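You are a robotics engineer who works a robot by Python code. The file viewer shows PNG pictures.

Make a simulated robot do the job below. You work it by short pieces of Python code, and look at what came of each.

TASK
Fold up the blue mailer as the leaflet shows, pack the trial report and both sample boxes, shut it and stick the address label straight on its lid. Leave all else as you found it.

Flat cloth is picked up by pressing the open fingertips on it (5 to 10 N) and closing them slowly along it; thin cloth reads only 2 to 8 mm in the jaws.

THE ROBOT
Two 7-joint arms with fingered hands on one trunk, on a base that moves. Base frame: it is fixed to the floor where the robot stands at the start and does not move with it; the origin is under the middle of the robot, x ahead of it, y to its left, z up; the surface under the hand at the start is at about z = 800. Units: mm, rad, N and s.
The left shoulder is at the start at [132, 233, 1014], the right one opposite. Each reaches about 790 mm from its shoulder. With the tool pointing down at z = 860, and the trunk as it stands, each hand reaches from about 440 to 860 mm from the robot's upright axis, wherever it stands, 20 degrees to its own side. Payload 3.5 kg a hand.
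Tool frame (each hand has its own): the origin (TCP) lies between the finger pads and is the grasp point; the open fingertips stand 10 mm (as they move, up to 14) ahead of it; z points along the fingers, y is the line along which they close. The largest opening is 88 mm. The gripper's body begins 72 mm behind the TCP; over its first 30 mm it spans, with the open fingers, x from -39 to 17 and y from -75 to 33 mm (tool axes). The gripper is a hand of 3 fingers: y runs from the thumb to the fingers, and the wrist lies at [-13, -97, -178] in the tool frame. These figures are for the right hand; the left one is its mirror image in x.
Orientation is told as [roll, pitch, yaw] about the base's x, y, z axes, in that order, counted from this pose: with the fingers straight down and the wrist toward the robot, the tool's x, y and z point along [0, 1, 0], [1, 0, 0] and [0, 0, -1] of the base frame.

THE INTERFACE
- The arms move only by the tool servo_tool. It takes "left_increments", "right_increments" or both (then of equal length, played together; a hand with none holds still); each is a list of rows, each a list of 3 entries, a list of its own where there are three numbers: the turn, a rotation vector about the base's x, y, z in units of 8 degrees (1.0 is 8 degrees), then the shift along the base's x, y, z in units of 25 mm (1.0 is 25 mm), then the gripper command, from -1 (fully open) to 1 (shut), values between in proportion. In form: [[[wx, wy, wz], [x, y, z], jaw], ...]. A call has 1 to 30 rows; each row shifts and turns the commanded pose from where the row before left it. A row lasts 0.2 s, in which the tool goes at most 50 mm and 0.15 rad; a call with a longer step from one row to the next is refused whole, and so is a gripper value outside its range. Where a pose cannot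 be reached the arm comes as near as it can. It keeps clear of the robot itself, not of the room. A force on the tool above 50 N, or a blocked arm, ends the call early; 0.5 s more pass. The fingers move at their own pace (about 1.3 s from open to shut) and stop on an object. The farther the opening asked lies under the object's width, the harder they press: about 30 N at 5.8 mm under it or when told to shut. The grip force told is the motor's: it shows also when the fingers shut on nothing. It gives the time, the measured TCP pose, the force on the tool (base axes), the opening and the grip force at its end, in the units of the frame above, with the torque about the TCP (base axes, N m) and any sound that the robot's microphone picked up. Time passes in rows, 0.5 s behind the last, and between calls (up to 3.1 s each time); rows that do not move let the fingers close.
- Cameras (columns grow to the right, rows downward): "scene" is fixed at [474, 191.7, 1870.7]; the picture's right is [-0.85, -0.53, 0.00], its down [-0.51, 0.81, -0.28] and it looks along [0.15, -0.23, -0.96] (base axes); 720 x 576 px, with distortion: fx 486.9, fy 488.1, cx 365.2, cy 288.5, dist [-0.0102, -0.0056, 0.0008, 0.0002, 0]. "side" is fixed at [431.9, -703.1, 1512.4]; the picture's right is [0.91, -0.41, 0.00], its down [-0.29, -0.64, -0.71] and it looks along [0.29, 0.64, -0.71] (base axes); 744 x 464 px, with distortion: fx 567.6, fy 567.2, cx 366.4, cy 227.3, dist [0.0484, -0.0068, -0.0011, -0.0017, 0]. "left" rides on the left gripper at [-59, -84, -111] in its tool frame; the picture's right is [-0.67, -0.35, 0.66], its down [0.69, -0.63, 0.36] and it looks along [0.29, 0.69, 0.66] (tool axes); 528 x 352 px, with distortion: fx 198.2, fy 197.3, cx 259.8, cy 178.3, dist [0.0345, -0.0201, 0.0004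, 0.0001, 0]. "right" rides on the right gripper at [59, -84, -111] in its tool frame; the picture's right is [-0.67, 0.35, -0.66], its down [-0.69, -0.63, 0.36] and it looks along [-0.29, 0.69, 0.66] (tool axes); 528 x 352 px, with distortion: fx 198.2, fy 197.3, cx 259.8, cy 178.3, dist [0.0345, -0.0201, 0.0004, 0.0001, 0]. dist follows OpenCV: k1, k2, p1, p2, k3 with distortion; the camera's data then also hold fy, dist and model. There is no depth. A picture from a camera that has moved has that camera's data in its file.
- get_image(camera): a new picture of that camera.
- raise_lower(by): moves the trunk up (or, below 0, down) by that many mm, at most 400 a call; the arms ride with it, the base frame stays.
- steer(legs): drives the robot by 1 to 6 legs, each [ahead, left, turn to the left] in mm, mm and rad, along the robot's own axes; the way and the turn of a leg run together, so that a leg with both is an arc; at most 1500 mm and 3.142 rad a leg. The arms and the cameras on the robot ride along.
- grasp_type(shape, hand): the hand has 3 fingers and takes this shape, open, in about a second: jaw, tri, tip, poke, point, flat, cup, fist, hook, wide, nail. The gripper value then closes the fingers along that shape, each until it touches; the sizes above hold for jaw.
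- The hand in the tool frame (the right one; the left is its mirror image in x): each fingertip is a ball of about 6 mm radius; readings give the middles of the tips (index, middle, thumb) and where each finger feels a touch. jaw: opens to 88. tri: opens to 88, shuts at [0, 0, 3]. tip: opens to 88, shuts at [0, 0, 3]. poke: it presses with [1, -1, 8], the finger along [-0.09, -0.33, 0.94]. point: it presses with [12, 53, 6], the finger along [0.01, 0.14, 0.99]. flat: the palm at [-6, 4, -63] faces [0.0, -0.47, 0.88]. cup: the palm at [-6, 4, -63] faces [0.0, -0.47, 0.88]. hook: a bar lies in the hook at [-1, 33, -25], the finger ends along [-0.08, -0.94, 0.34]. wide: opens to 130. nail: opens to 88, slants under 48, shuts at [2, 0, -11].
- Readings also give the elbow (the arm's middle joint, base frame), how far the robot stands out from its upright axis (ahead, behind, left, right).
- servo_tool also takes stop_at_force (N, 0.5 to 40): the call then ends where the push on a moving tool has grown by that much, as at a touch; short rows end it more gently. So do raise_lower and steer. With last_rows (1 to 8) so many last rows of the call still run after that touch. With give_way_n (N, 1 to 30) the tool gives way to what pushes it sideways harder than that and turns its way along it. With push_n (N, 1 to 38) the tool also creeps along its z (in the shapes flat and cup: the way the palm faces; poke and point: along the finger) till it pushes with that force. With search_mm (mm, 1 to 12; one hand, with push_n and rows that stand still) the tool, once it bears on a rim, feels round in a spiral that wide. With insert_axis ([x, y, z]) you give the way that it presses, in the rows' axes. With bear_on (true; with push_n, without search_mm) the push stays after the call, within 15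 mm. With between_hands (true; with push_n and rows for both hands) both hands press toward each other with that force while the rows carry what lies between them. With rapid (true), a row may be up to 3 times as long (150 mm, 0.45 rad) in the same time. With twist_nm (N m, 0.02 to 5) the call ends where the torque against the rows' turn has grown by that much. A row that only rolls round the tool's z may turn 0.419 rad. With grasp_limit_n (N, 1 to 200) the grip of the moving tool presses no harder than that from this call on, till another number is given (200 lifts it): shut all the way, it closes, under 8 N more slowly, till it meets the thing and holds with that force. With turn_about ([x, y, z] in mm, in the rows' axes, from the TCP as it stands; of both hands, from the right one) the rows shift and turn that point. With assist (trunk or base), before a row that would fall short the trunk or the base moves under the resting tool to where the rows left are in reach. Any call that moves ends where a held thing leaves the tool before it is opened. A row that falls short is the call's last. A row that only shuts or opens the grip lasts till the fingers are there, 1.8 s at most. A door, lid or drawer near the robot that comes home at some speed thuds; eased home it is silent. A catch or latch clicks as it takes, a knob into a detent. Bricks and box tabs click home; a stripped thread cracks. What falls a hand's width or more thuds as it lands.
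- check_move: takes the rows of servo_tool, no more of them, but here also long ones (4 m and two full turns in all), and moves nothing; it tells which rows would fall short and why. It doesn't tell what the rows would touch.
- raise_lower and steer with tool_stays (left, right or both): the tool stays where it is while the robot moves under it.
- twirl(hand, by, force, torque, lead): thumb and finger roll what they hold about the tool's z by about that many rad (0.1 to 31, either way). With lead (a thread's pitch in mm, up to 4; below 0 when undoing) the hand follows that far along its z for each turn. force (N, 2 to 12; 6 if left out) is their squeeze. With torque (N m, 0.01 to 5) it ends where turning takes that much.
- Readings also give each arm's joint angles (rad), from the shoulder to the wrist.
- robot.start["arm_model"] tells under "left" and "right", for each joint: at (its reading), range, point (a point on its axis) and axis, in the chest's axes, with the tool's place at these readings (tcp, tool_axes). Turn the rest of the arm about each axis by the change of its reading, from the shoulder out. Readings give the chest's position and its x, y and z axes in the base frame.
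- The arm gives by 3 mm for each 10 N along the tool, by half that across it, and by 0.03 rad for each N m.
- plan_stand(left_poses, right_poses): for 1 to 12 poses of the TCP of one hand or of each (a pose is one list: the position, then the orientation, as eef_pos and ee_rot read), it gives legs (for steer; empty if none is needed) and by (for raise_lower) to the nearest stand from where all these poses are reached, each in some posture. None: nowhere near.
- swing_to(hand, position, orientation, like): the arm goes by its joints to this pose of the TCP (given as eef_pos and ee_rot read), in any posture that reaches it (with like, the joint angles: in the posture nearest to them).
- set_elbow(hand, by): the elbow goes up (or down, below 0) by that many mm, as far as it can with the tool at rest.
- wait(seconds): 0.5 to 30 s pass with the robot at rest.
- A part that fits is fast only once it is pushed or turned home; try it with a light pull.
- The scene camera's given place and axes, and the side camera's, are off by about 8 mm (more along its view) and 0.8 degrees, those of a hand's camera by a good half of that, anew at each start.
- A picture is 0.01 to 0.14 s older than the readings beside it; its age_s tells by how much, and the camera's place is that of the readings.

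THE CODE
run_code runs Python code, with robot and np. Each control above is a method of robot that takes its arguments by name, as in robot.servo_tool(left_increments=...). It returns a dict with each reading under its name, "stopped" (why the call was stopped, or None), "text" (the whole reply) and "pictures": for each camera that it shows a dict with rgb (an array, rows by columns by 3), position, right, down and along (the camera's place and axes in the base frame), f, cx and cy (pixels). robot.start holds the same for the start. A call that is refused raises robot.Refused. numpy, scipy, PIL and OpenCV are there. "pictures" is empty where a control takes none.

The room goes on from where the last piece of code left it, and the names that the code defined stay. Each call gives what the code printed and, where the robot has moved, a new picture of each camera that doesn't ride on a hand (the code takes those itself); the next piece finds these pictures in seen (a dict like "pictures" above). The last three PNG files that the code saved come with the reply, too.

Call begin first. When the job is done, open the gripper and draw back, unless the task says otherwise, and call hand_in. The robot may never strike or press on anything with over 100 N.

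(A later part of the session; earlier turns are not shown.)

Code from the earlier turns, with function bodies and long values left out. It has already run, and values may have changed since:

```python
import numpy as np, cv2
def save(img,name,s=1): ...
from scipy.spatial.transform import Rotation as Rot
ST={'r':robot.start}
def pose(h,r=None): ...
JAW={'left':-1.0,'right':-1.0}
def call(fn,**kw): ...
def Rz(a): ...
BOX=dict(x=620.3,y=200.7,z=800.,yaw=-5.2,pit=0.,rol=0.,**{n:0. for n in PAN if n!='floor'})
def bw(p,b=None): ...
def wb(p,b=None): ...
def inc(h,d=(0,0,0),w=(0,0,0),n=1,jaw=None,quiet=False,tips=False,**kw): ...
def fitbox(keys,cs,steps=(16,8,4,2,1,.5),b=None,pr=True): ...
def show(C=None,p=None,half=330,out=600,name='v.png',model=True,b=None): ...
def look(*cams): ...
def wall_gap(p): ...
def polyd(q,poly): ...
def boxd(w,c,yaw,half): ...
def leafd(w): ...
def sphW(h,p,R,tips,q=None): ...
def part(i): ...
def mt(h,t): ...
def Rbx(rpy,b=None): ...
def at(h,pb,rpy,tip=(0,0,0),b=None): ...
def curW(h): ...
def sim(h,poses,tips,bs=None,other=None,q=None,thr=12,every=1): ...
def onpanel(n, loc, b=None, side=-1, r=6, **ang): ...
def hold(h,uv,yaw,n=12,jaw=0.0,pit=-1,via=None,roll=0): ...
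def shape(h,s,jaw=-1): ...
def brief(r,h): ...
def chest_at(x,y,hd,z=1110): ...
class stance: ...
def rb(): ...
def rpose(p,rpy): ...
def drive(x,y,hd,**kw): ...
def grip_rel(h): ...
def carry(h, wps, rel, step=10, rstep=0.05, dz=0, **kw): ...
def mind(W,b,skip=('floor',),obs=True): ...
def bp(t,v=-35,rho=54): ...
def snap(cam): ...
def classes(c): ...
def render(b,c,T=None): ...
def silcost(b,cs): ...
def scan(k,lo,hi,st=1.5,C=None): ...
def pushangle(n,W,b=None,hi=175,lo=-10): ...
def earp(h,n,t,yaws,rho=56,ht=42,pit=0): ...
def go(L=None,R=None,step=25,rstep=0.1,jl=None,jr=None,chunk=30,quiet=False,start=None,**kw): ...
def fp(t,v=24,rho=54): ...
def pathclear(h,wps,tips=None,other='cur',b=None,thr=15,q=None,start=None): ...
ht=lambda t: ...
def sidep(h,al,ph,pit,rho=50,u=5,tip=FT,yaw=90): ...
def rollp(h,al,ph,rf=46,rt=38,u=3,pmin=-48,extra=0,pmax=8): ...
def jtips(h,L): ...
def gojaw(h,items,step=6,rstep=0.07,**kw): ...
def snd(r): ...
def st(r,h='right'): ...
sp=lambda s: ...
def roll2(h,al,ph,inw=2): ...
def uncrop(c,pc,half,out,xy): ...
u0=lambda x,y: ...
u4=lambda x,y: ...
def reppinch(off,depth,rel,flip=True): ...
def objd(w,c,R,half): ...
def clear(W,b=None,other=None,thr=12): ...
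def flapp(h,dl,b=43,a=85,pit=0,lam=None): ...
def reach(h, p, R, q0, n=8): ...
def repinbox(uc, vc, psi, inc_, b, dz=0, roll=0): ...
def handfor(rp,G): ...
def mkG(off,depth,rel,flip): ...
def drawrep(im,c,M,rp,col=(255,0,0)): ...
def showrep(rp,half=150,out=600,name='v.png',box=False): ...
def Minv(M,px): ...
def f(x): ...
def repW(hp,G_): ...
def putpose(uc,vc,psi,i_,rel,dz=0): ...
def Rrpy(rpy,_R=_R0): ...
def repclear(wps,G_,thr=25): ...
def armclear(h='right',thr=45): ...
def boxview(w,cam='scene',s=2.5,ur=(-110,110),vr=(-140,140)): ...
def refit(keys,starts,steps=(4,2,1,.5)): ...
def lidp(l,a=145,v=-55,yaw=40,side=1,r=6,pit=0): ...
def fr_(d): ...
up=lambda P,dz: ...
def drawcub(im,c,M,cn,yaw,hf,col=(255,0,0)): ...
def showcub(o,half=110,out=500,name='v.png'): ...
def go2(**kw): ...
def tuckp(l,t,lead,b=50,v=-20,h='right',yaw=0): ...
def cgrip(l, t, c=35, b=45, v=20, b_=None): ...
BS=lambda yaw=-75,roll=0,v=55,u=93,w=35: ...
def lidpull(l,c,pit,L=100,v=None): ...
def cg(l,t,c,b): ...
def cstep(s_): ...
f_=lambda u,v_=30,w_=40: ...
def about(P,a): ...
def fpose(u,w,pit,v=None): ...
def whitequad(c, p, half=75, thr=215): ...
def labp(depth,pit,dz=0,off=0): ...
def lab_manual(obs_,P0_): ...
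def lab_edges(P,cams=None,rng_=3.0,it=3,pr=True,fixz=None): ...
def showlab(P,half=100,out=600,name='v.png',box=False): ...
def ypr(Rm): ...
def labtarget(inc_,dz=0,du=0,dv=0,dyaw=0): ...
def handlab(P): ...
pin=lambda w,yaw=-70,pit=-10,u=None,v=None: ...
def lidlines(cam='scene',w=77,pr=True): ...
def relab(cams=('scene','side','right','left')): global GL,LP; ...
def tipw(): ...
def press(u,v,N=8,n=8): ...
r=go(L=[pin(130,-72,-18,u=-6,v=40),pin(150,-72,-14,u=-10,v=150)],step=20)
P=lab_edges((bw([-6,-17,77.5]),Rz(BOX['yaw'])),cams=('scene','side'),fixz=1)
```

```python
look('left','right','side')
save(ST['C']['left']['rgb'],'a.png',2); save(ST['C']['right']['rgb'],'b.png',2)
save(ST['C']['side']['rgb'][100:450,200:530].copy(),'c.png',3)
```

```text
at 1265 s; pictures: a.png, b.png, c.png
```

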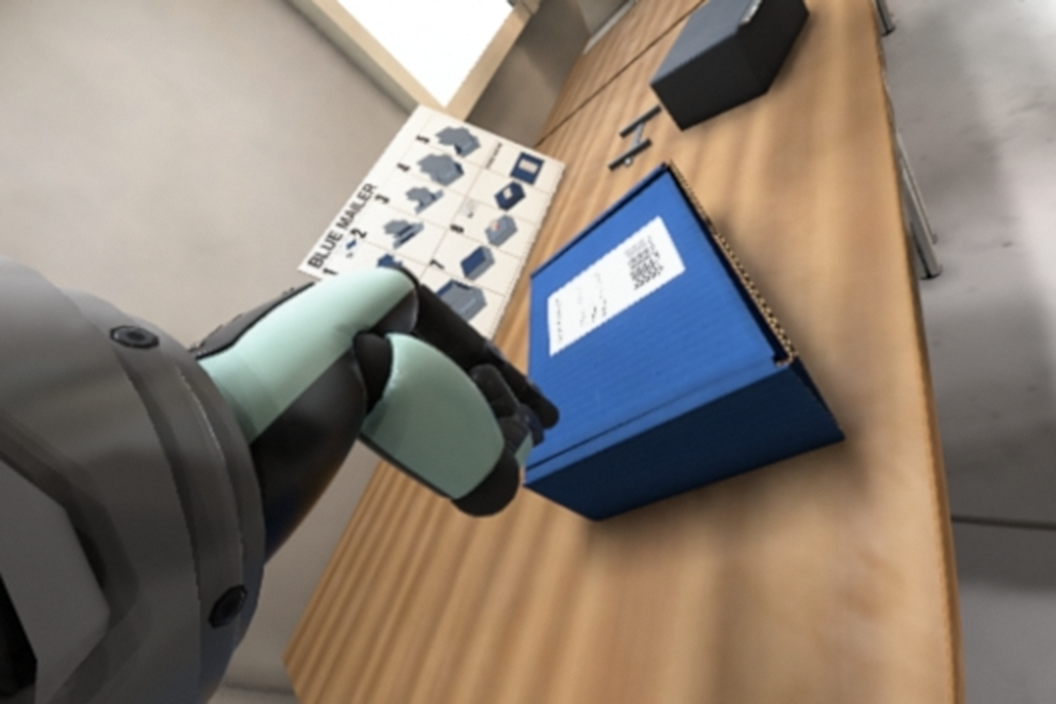

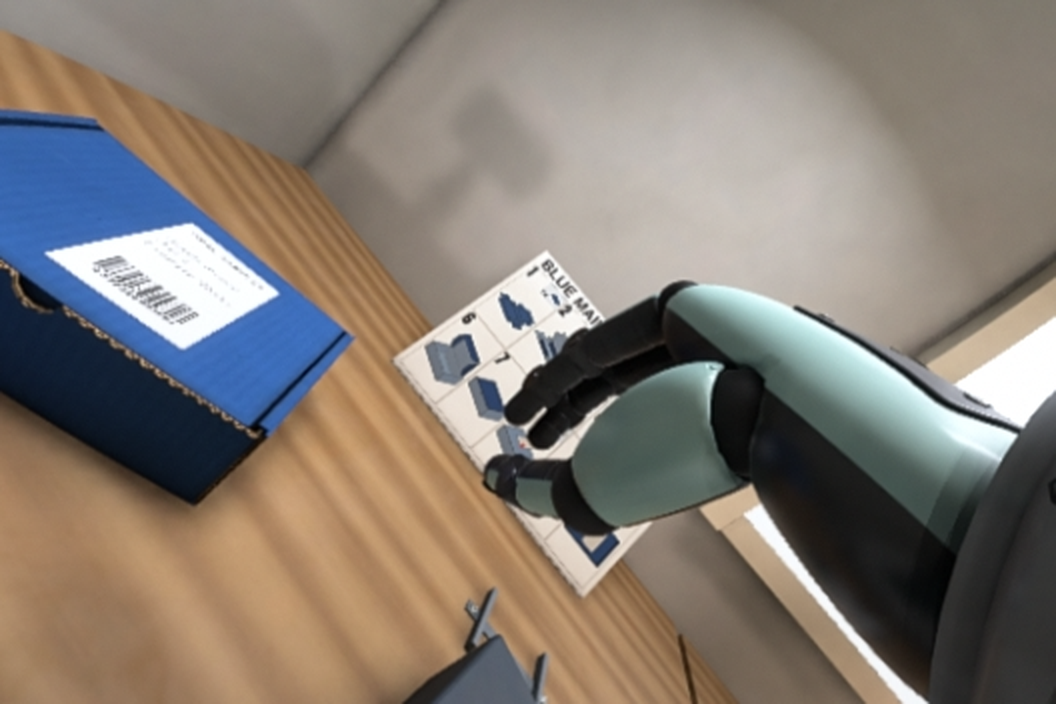

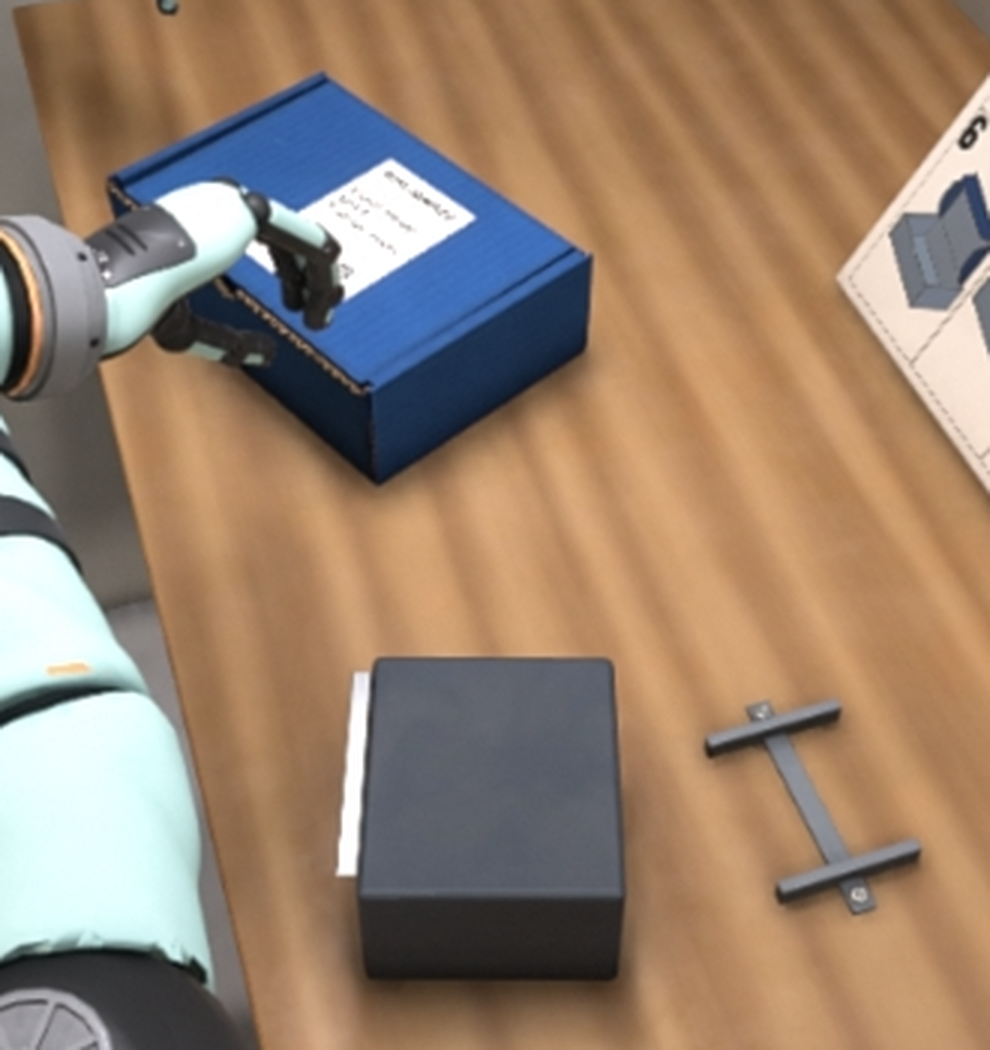

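```python
r=go(L=[pin(130,-72,-18,u=-6,v=40),pin(100,-72,-18,u=-29,v=12)],step=20)
for u,v in [(-29,14),(-58,16),(-58,-49),(-29,-48),(-29,-17),(17,-17),(17,-48),(45,-49),(45,16),(17,14)]:
    if not press(u,v,N=9,n=7): print('stop'); break
inc('left',(0,0,25),n=2,quiet=True)
r=go(L=[pin(130,-72,-18,u=-6,v=40),pin(190,-72,-14,u=0,v=150)],step=20)
look('scene','side'); save(np.array(boxview(77,s=3)),'a.png')
P=lab_edges((bw([-6,-17,77.5]),Rz(BOX['yaw'])),cams=('scene','side'),fixz=1)
print(wb(P[0]).round(1),Rot.from_matrix(P[1]).as_euler('xyz',degrees=True).round(2))
_=lidlines('scene')
```

```text
L [632.9  61.4 900.9] [ -0.2 -18.2 -53.1] F [-0.8  0.9  0.8] w 0.0 g 0.0 elb [303. 319. 988.] gap 235
(-29, 14) [-30.3  14.2  80.5] -> [-29.7  13.4  80. ] F [-1.5  0.1  9.2]  [[-4.0, 3.0, 9.1], -, -] None None
(-58, 16) [-57.2  15.1  79.4] -> [-58.6  15.9  79.2] F [-0.7  0.9  9.3]  [[-4.4, 3.3, 9.4], -, -] None None
(-58, -49) [-59.2 -49.4  79.6] -> [-60.  -47.5  79. ] F [-1.6 -0.2  7.5]  [[-4.0, 3.4, 9.4], -, -] None None
(-29, -48) [-30.1 -47.2  80.3] -> [-29.9 -46.3  79.5] F [-0.3  1.5 10.7]  [[-3.9, 2.2, 8.5], -, -] None None
(-29, -17) [-29.1 -14.7  81.7] -> [-29.8 -15.5  80.1] F [-1.8  1.4  7.7]  [[-3.9, 3.0, 8.8], -, -] None None
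(17, -17) [ 16.7 -17.4  82.2] -> [ 19.4 -14.6  80.3] F [0.9 0.3 9.3]  [[-3.7, 3.6, 9.5], -, -] None None
(17, -48) [ 17.1 -49.1  81.9] -> [ 17.3 -48.5  81.7] F [-0.7 -0.3  9.2]  [[-3.7, 2.5, 8.3], -, -] None None
(45, -49) [ 45.4 -50.5  83. ] -> [ 46.3 -49.5  80.6] F [0.2 1.  9.4]  [[-1.4, 4.1, 9.6], -, -] None None
(45, 16) [42.1 13.6 82.5] -> [43.2 13.7 82.3] F [ 0.8 -0.3  7.8]  [[-3.7, 2.8, 8.0], -, -] None None
(17, 14) [16.9 14.9 82.6] -> [16.8 14.2 80.7] F [1.1 0.2 8.6]  [[-4.6, 2.9, 9.7], -, -] None None
L [617.1 201.2 992.7] [ -0.1 -14.2 -52.6] F [-0.5  0.3  0.4] w 0.0 g 0.0 elb [ 277.  378. 1050.] gap 177
edges {'scene': 88, 'side': 74} rms 0.38 size [114.8  76.8]
[ -6.1 -16.7  77.5] [ 0.38 -2.08 19.84]
scene {'left gap': (0.03, 112.6, 0.12), 'right gap': (-0.22, -112.6, 0.11), 'back': (0.04, 77.0, 0.11)}
at 1331 s; pictures: scene, side, a.png
```

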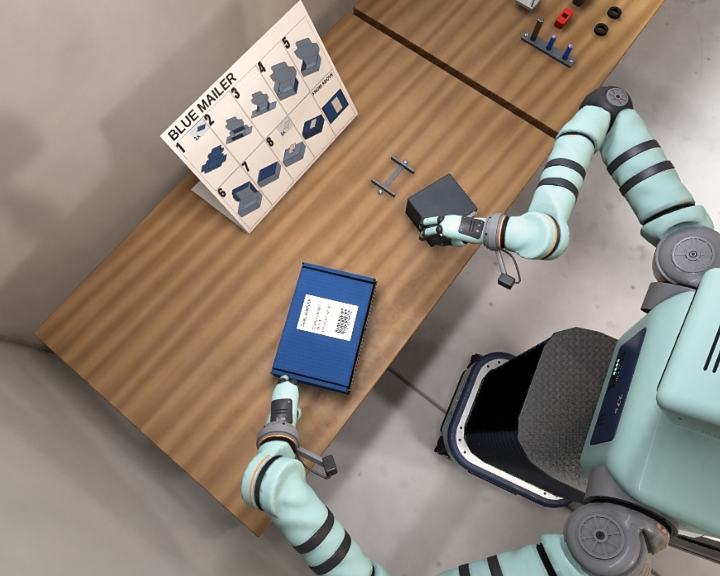

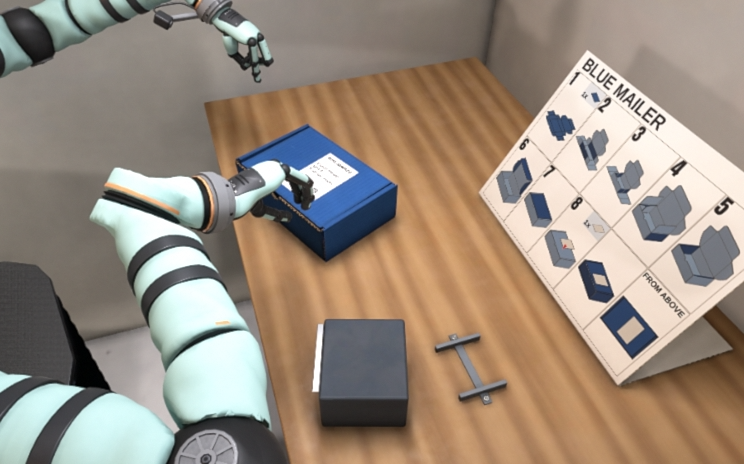

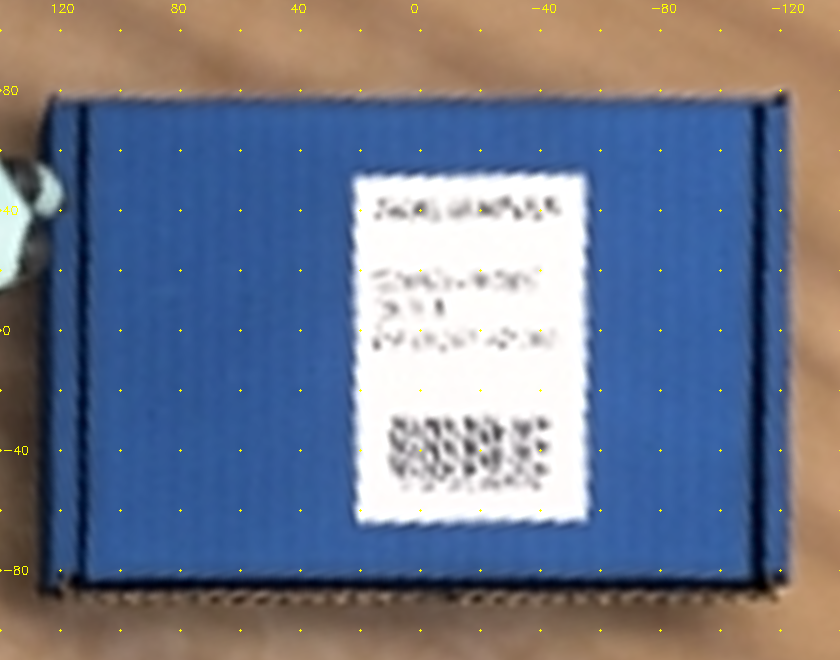

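```python
r=inc('left',(0,0,50),n=3,quiet=True)
shape('left','jaw')
JAW['left']=-1; JAW['right']=-1
pl,Rl=pose('left'); pr_,Rr=pose('right')
r=go(L=[(pl+np.array([-30,10,20]),Rl)],R=[(pr_+np.array([-10,-10,50]),Rr)],step=10,jl=-1,jr=-1)
r=call('wait',seconds=5)
print(r['left_grip_width'],r['right_grip_width'],r['left_force'],r['right_force'],snd(r))
look('scene','side')
s0=robot.start['pictures']
save(np.hstack([s0['scene']['rgb'],ST['C']['scene']['rgb']]),'a.png')
save(np.hstack([s0['side']['rgb'],ST['C']['side']['rgb']]),'b.png')
save(np.array(boxview(77,s=3)),'c.png')
```

```text
L [ 586.9  212.  1064. ] [ -0.1 -14.1 -52.6] F [-0.1  0.3 -0.4] w 81.8 g 0.2 elb [ 262.  396. 1090.] gap 160
R [ 549.2 -180.  1070.4] [ -0.2 -30.   15.1] F [ 0.2  0.4 -0.1] w 82.4 g 0.0 elb [ 390. -524. 1152.] 
81.8 82.4 [0.7, -0.1, -0.8] [1.0, 1.3, -0.4] None
at 1342 s; pictures: scene, side, a.png, b.png, c.png
```

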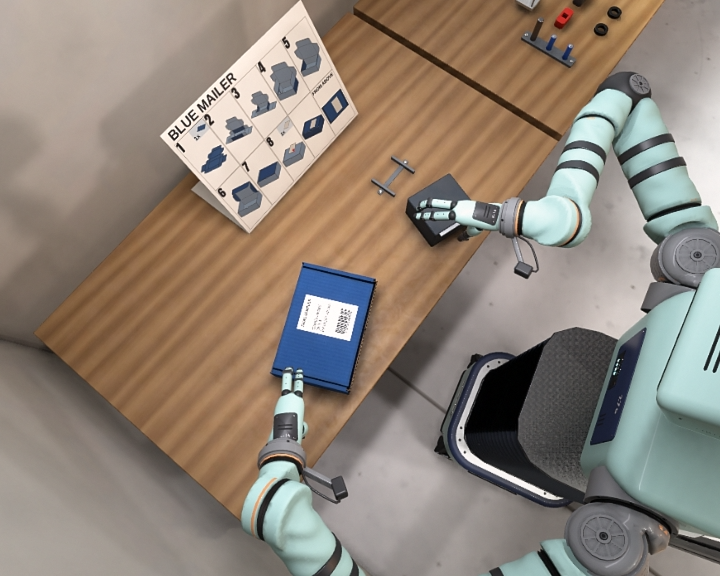

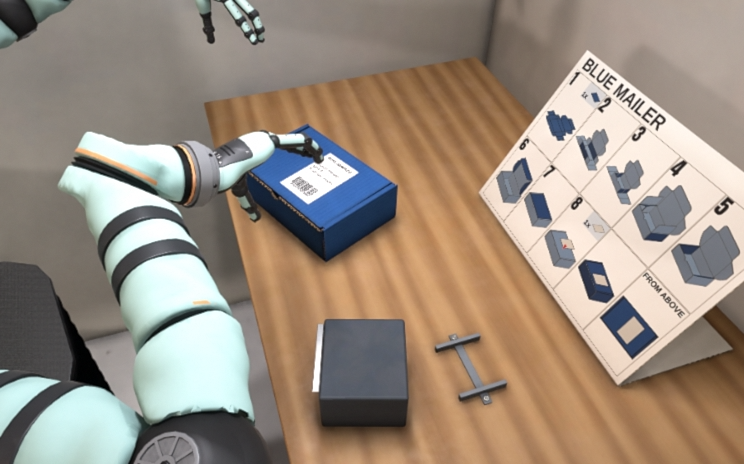

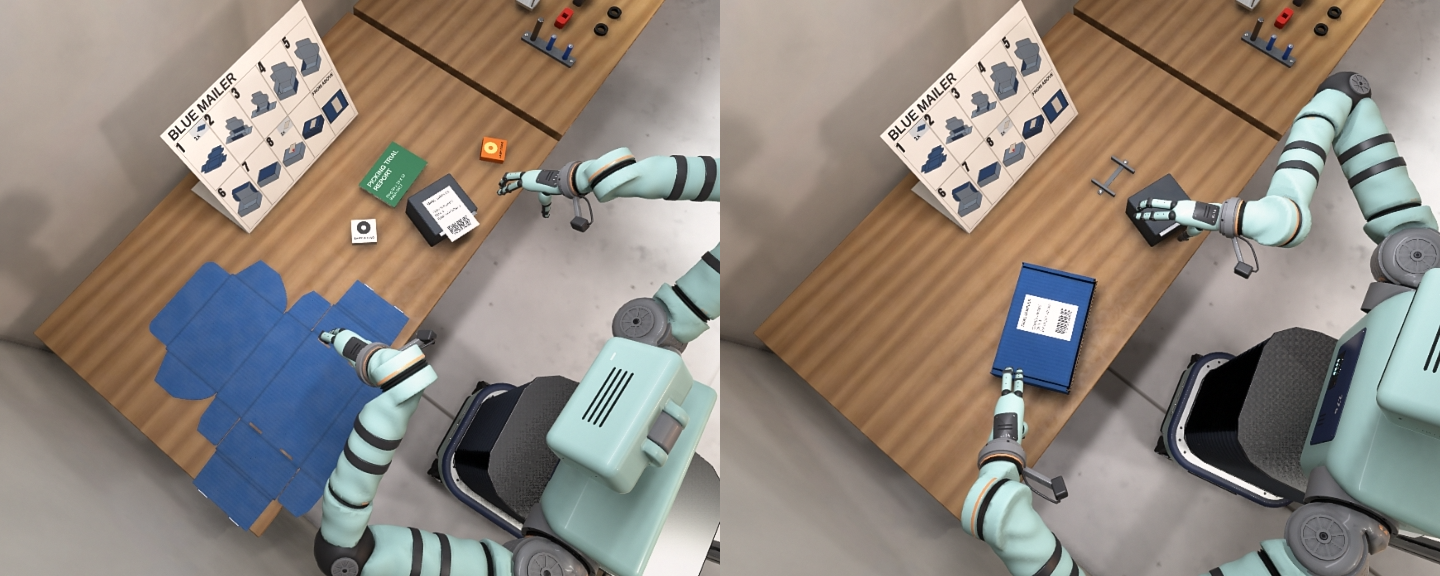

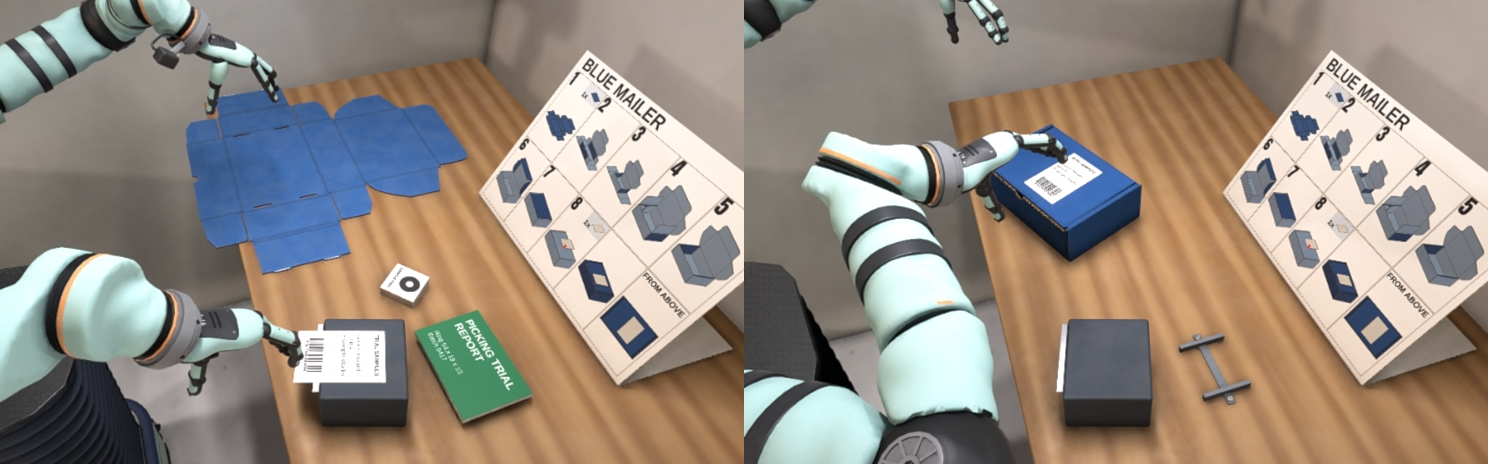

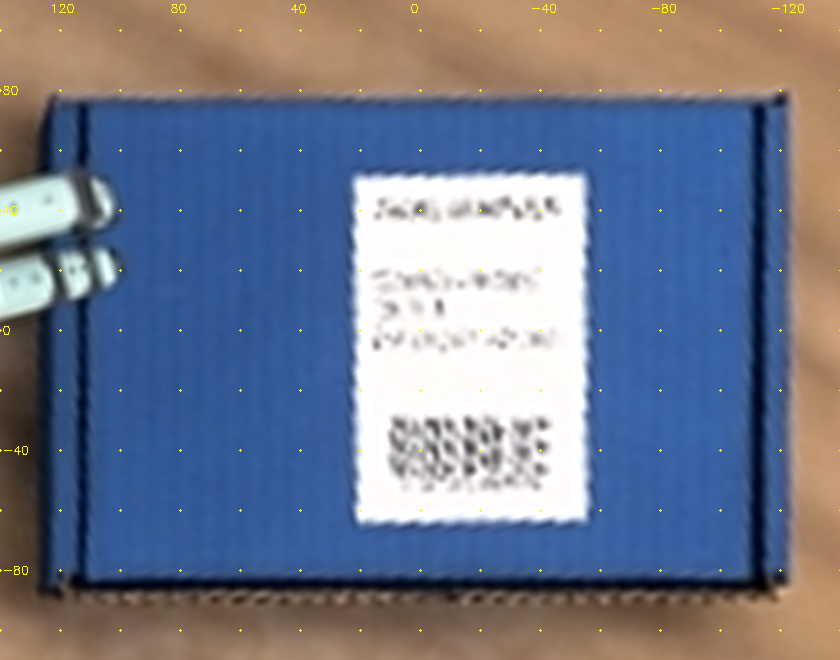

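Request:
hand_in()

```text
Handed in.
```

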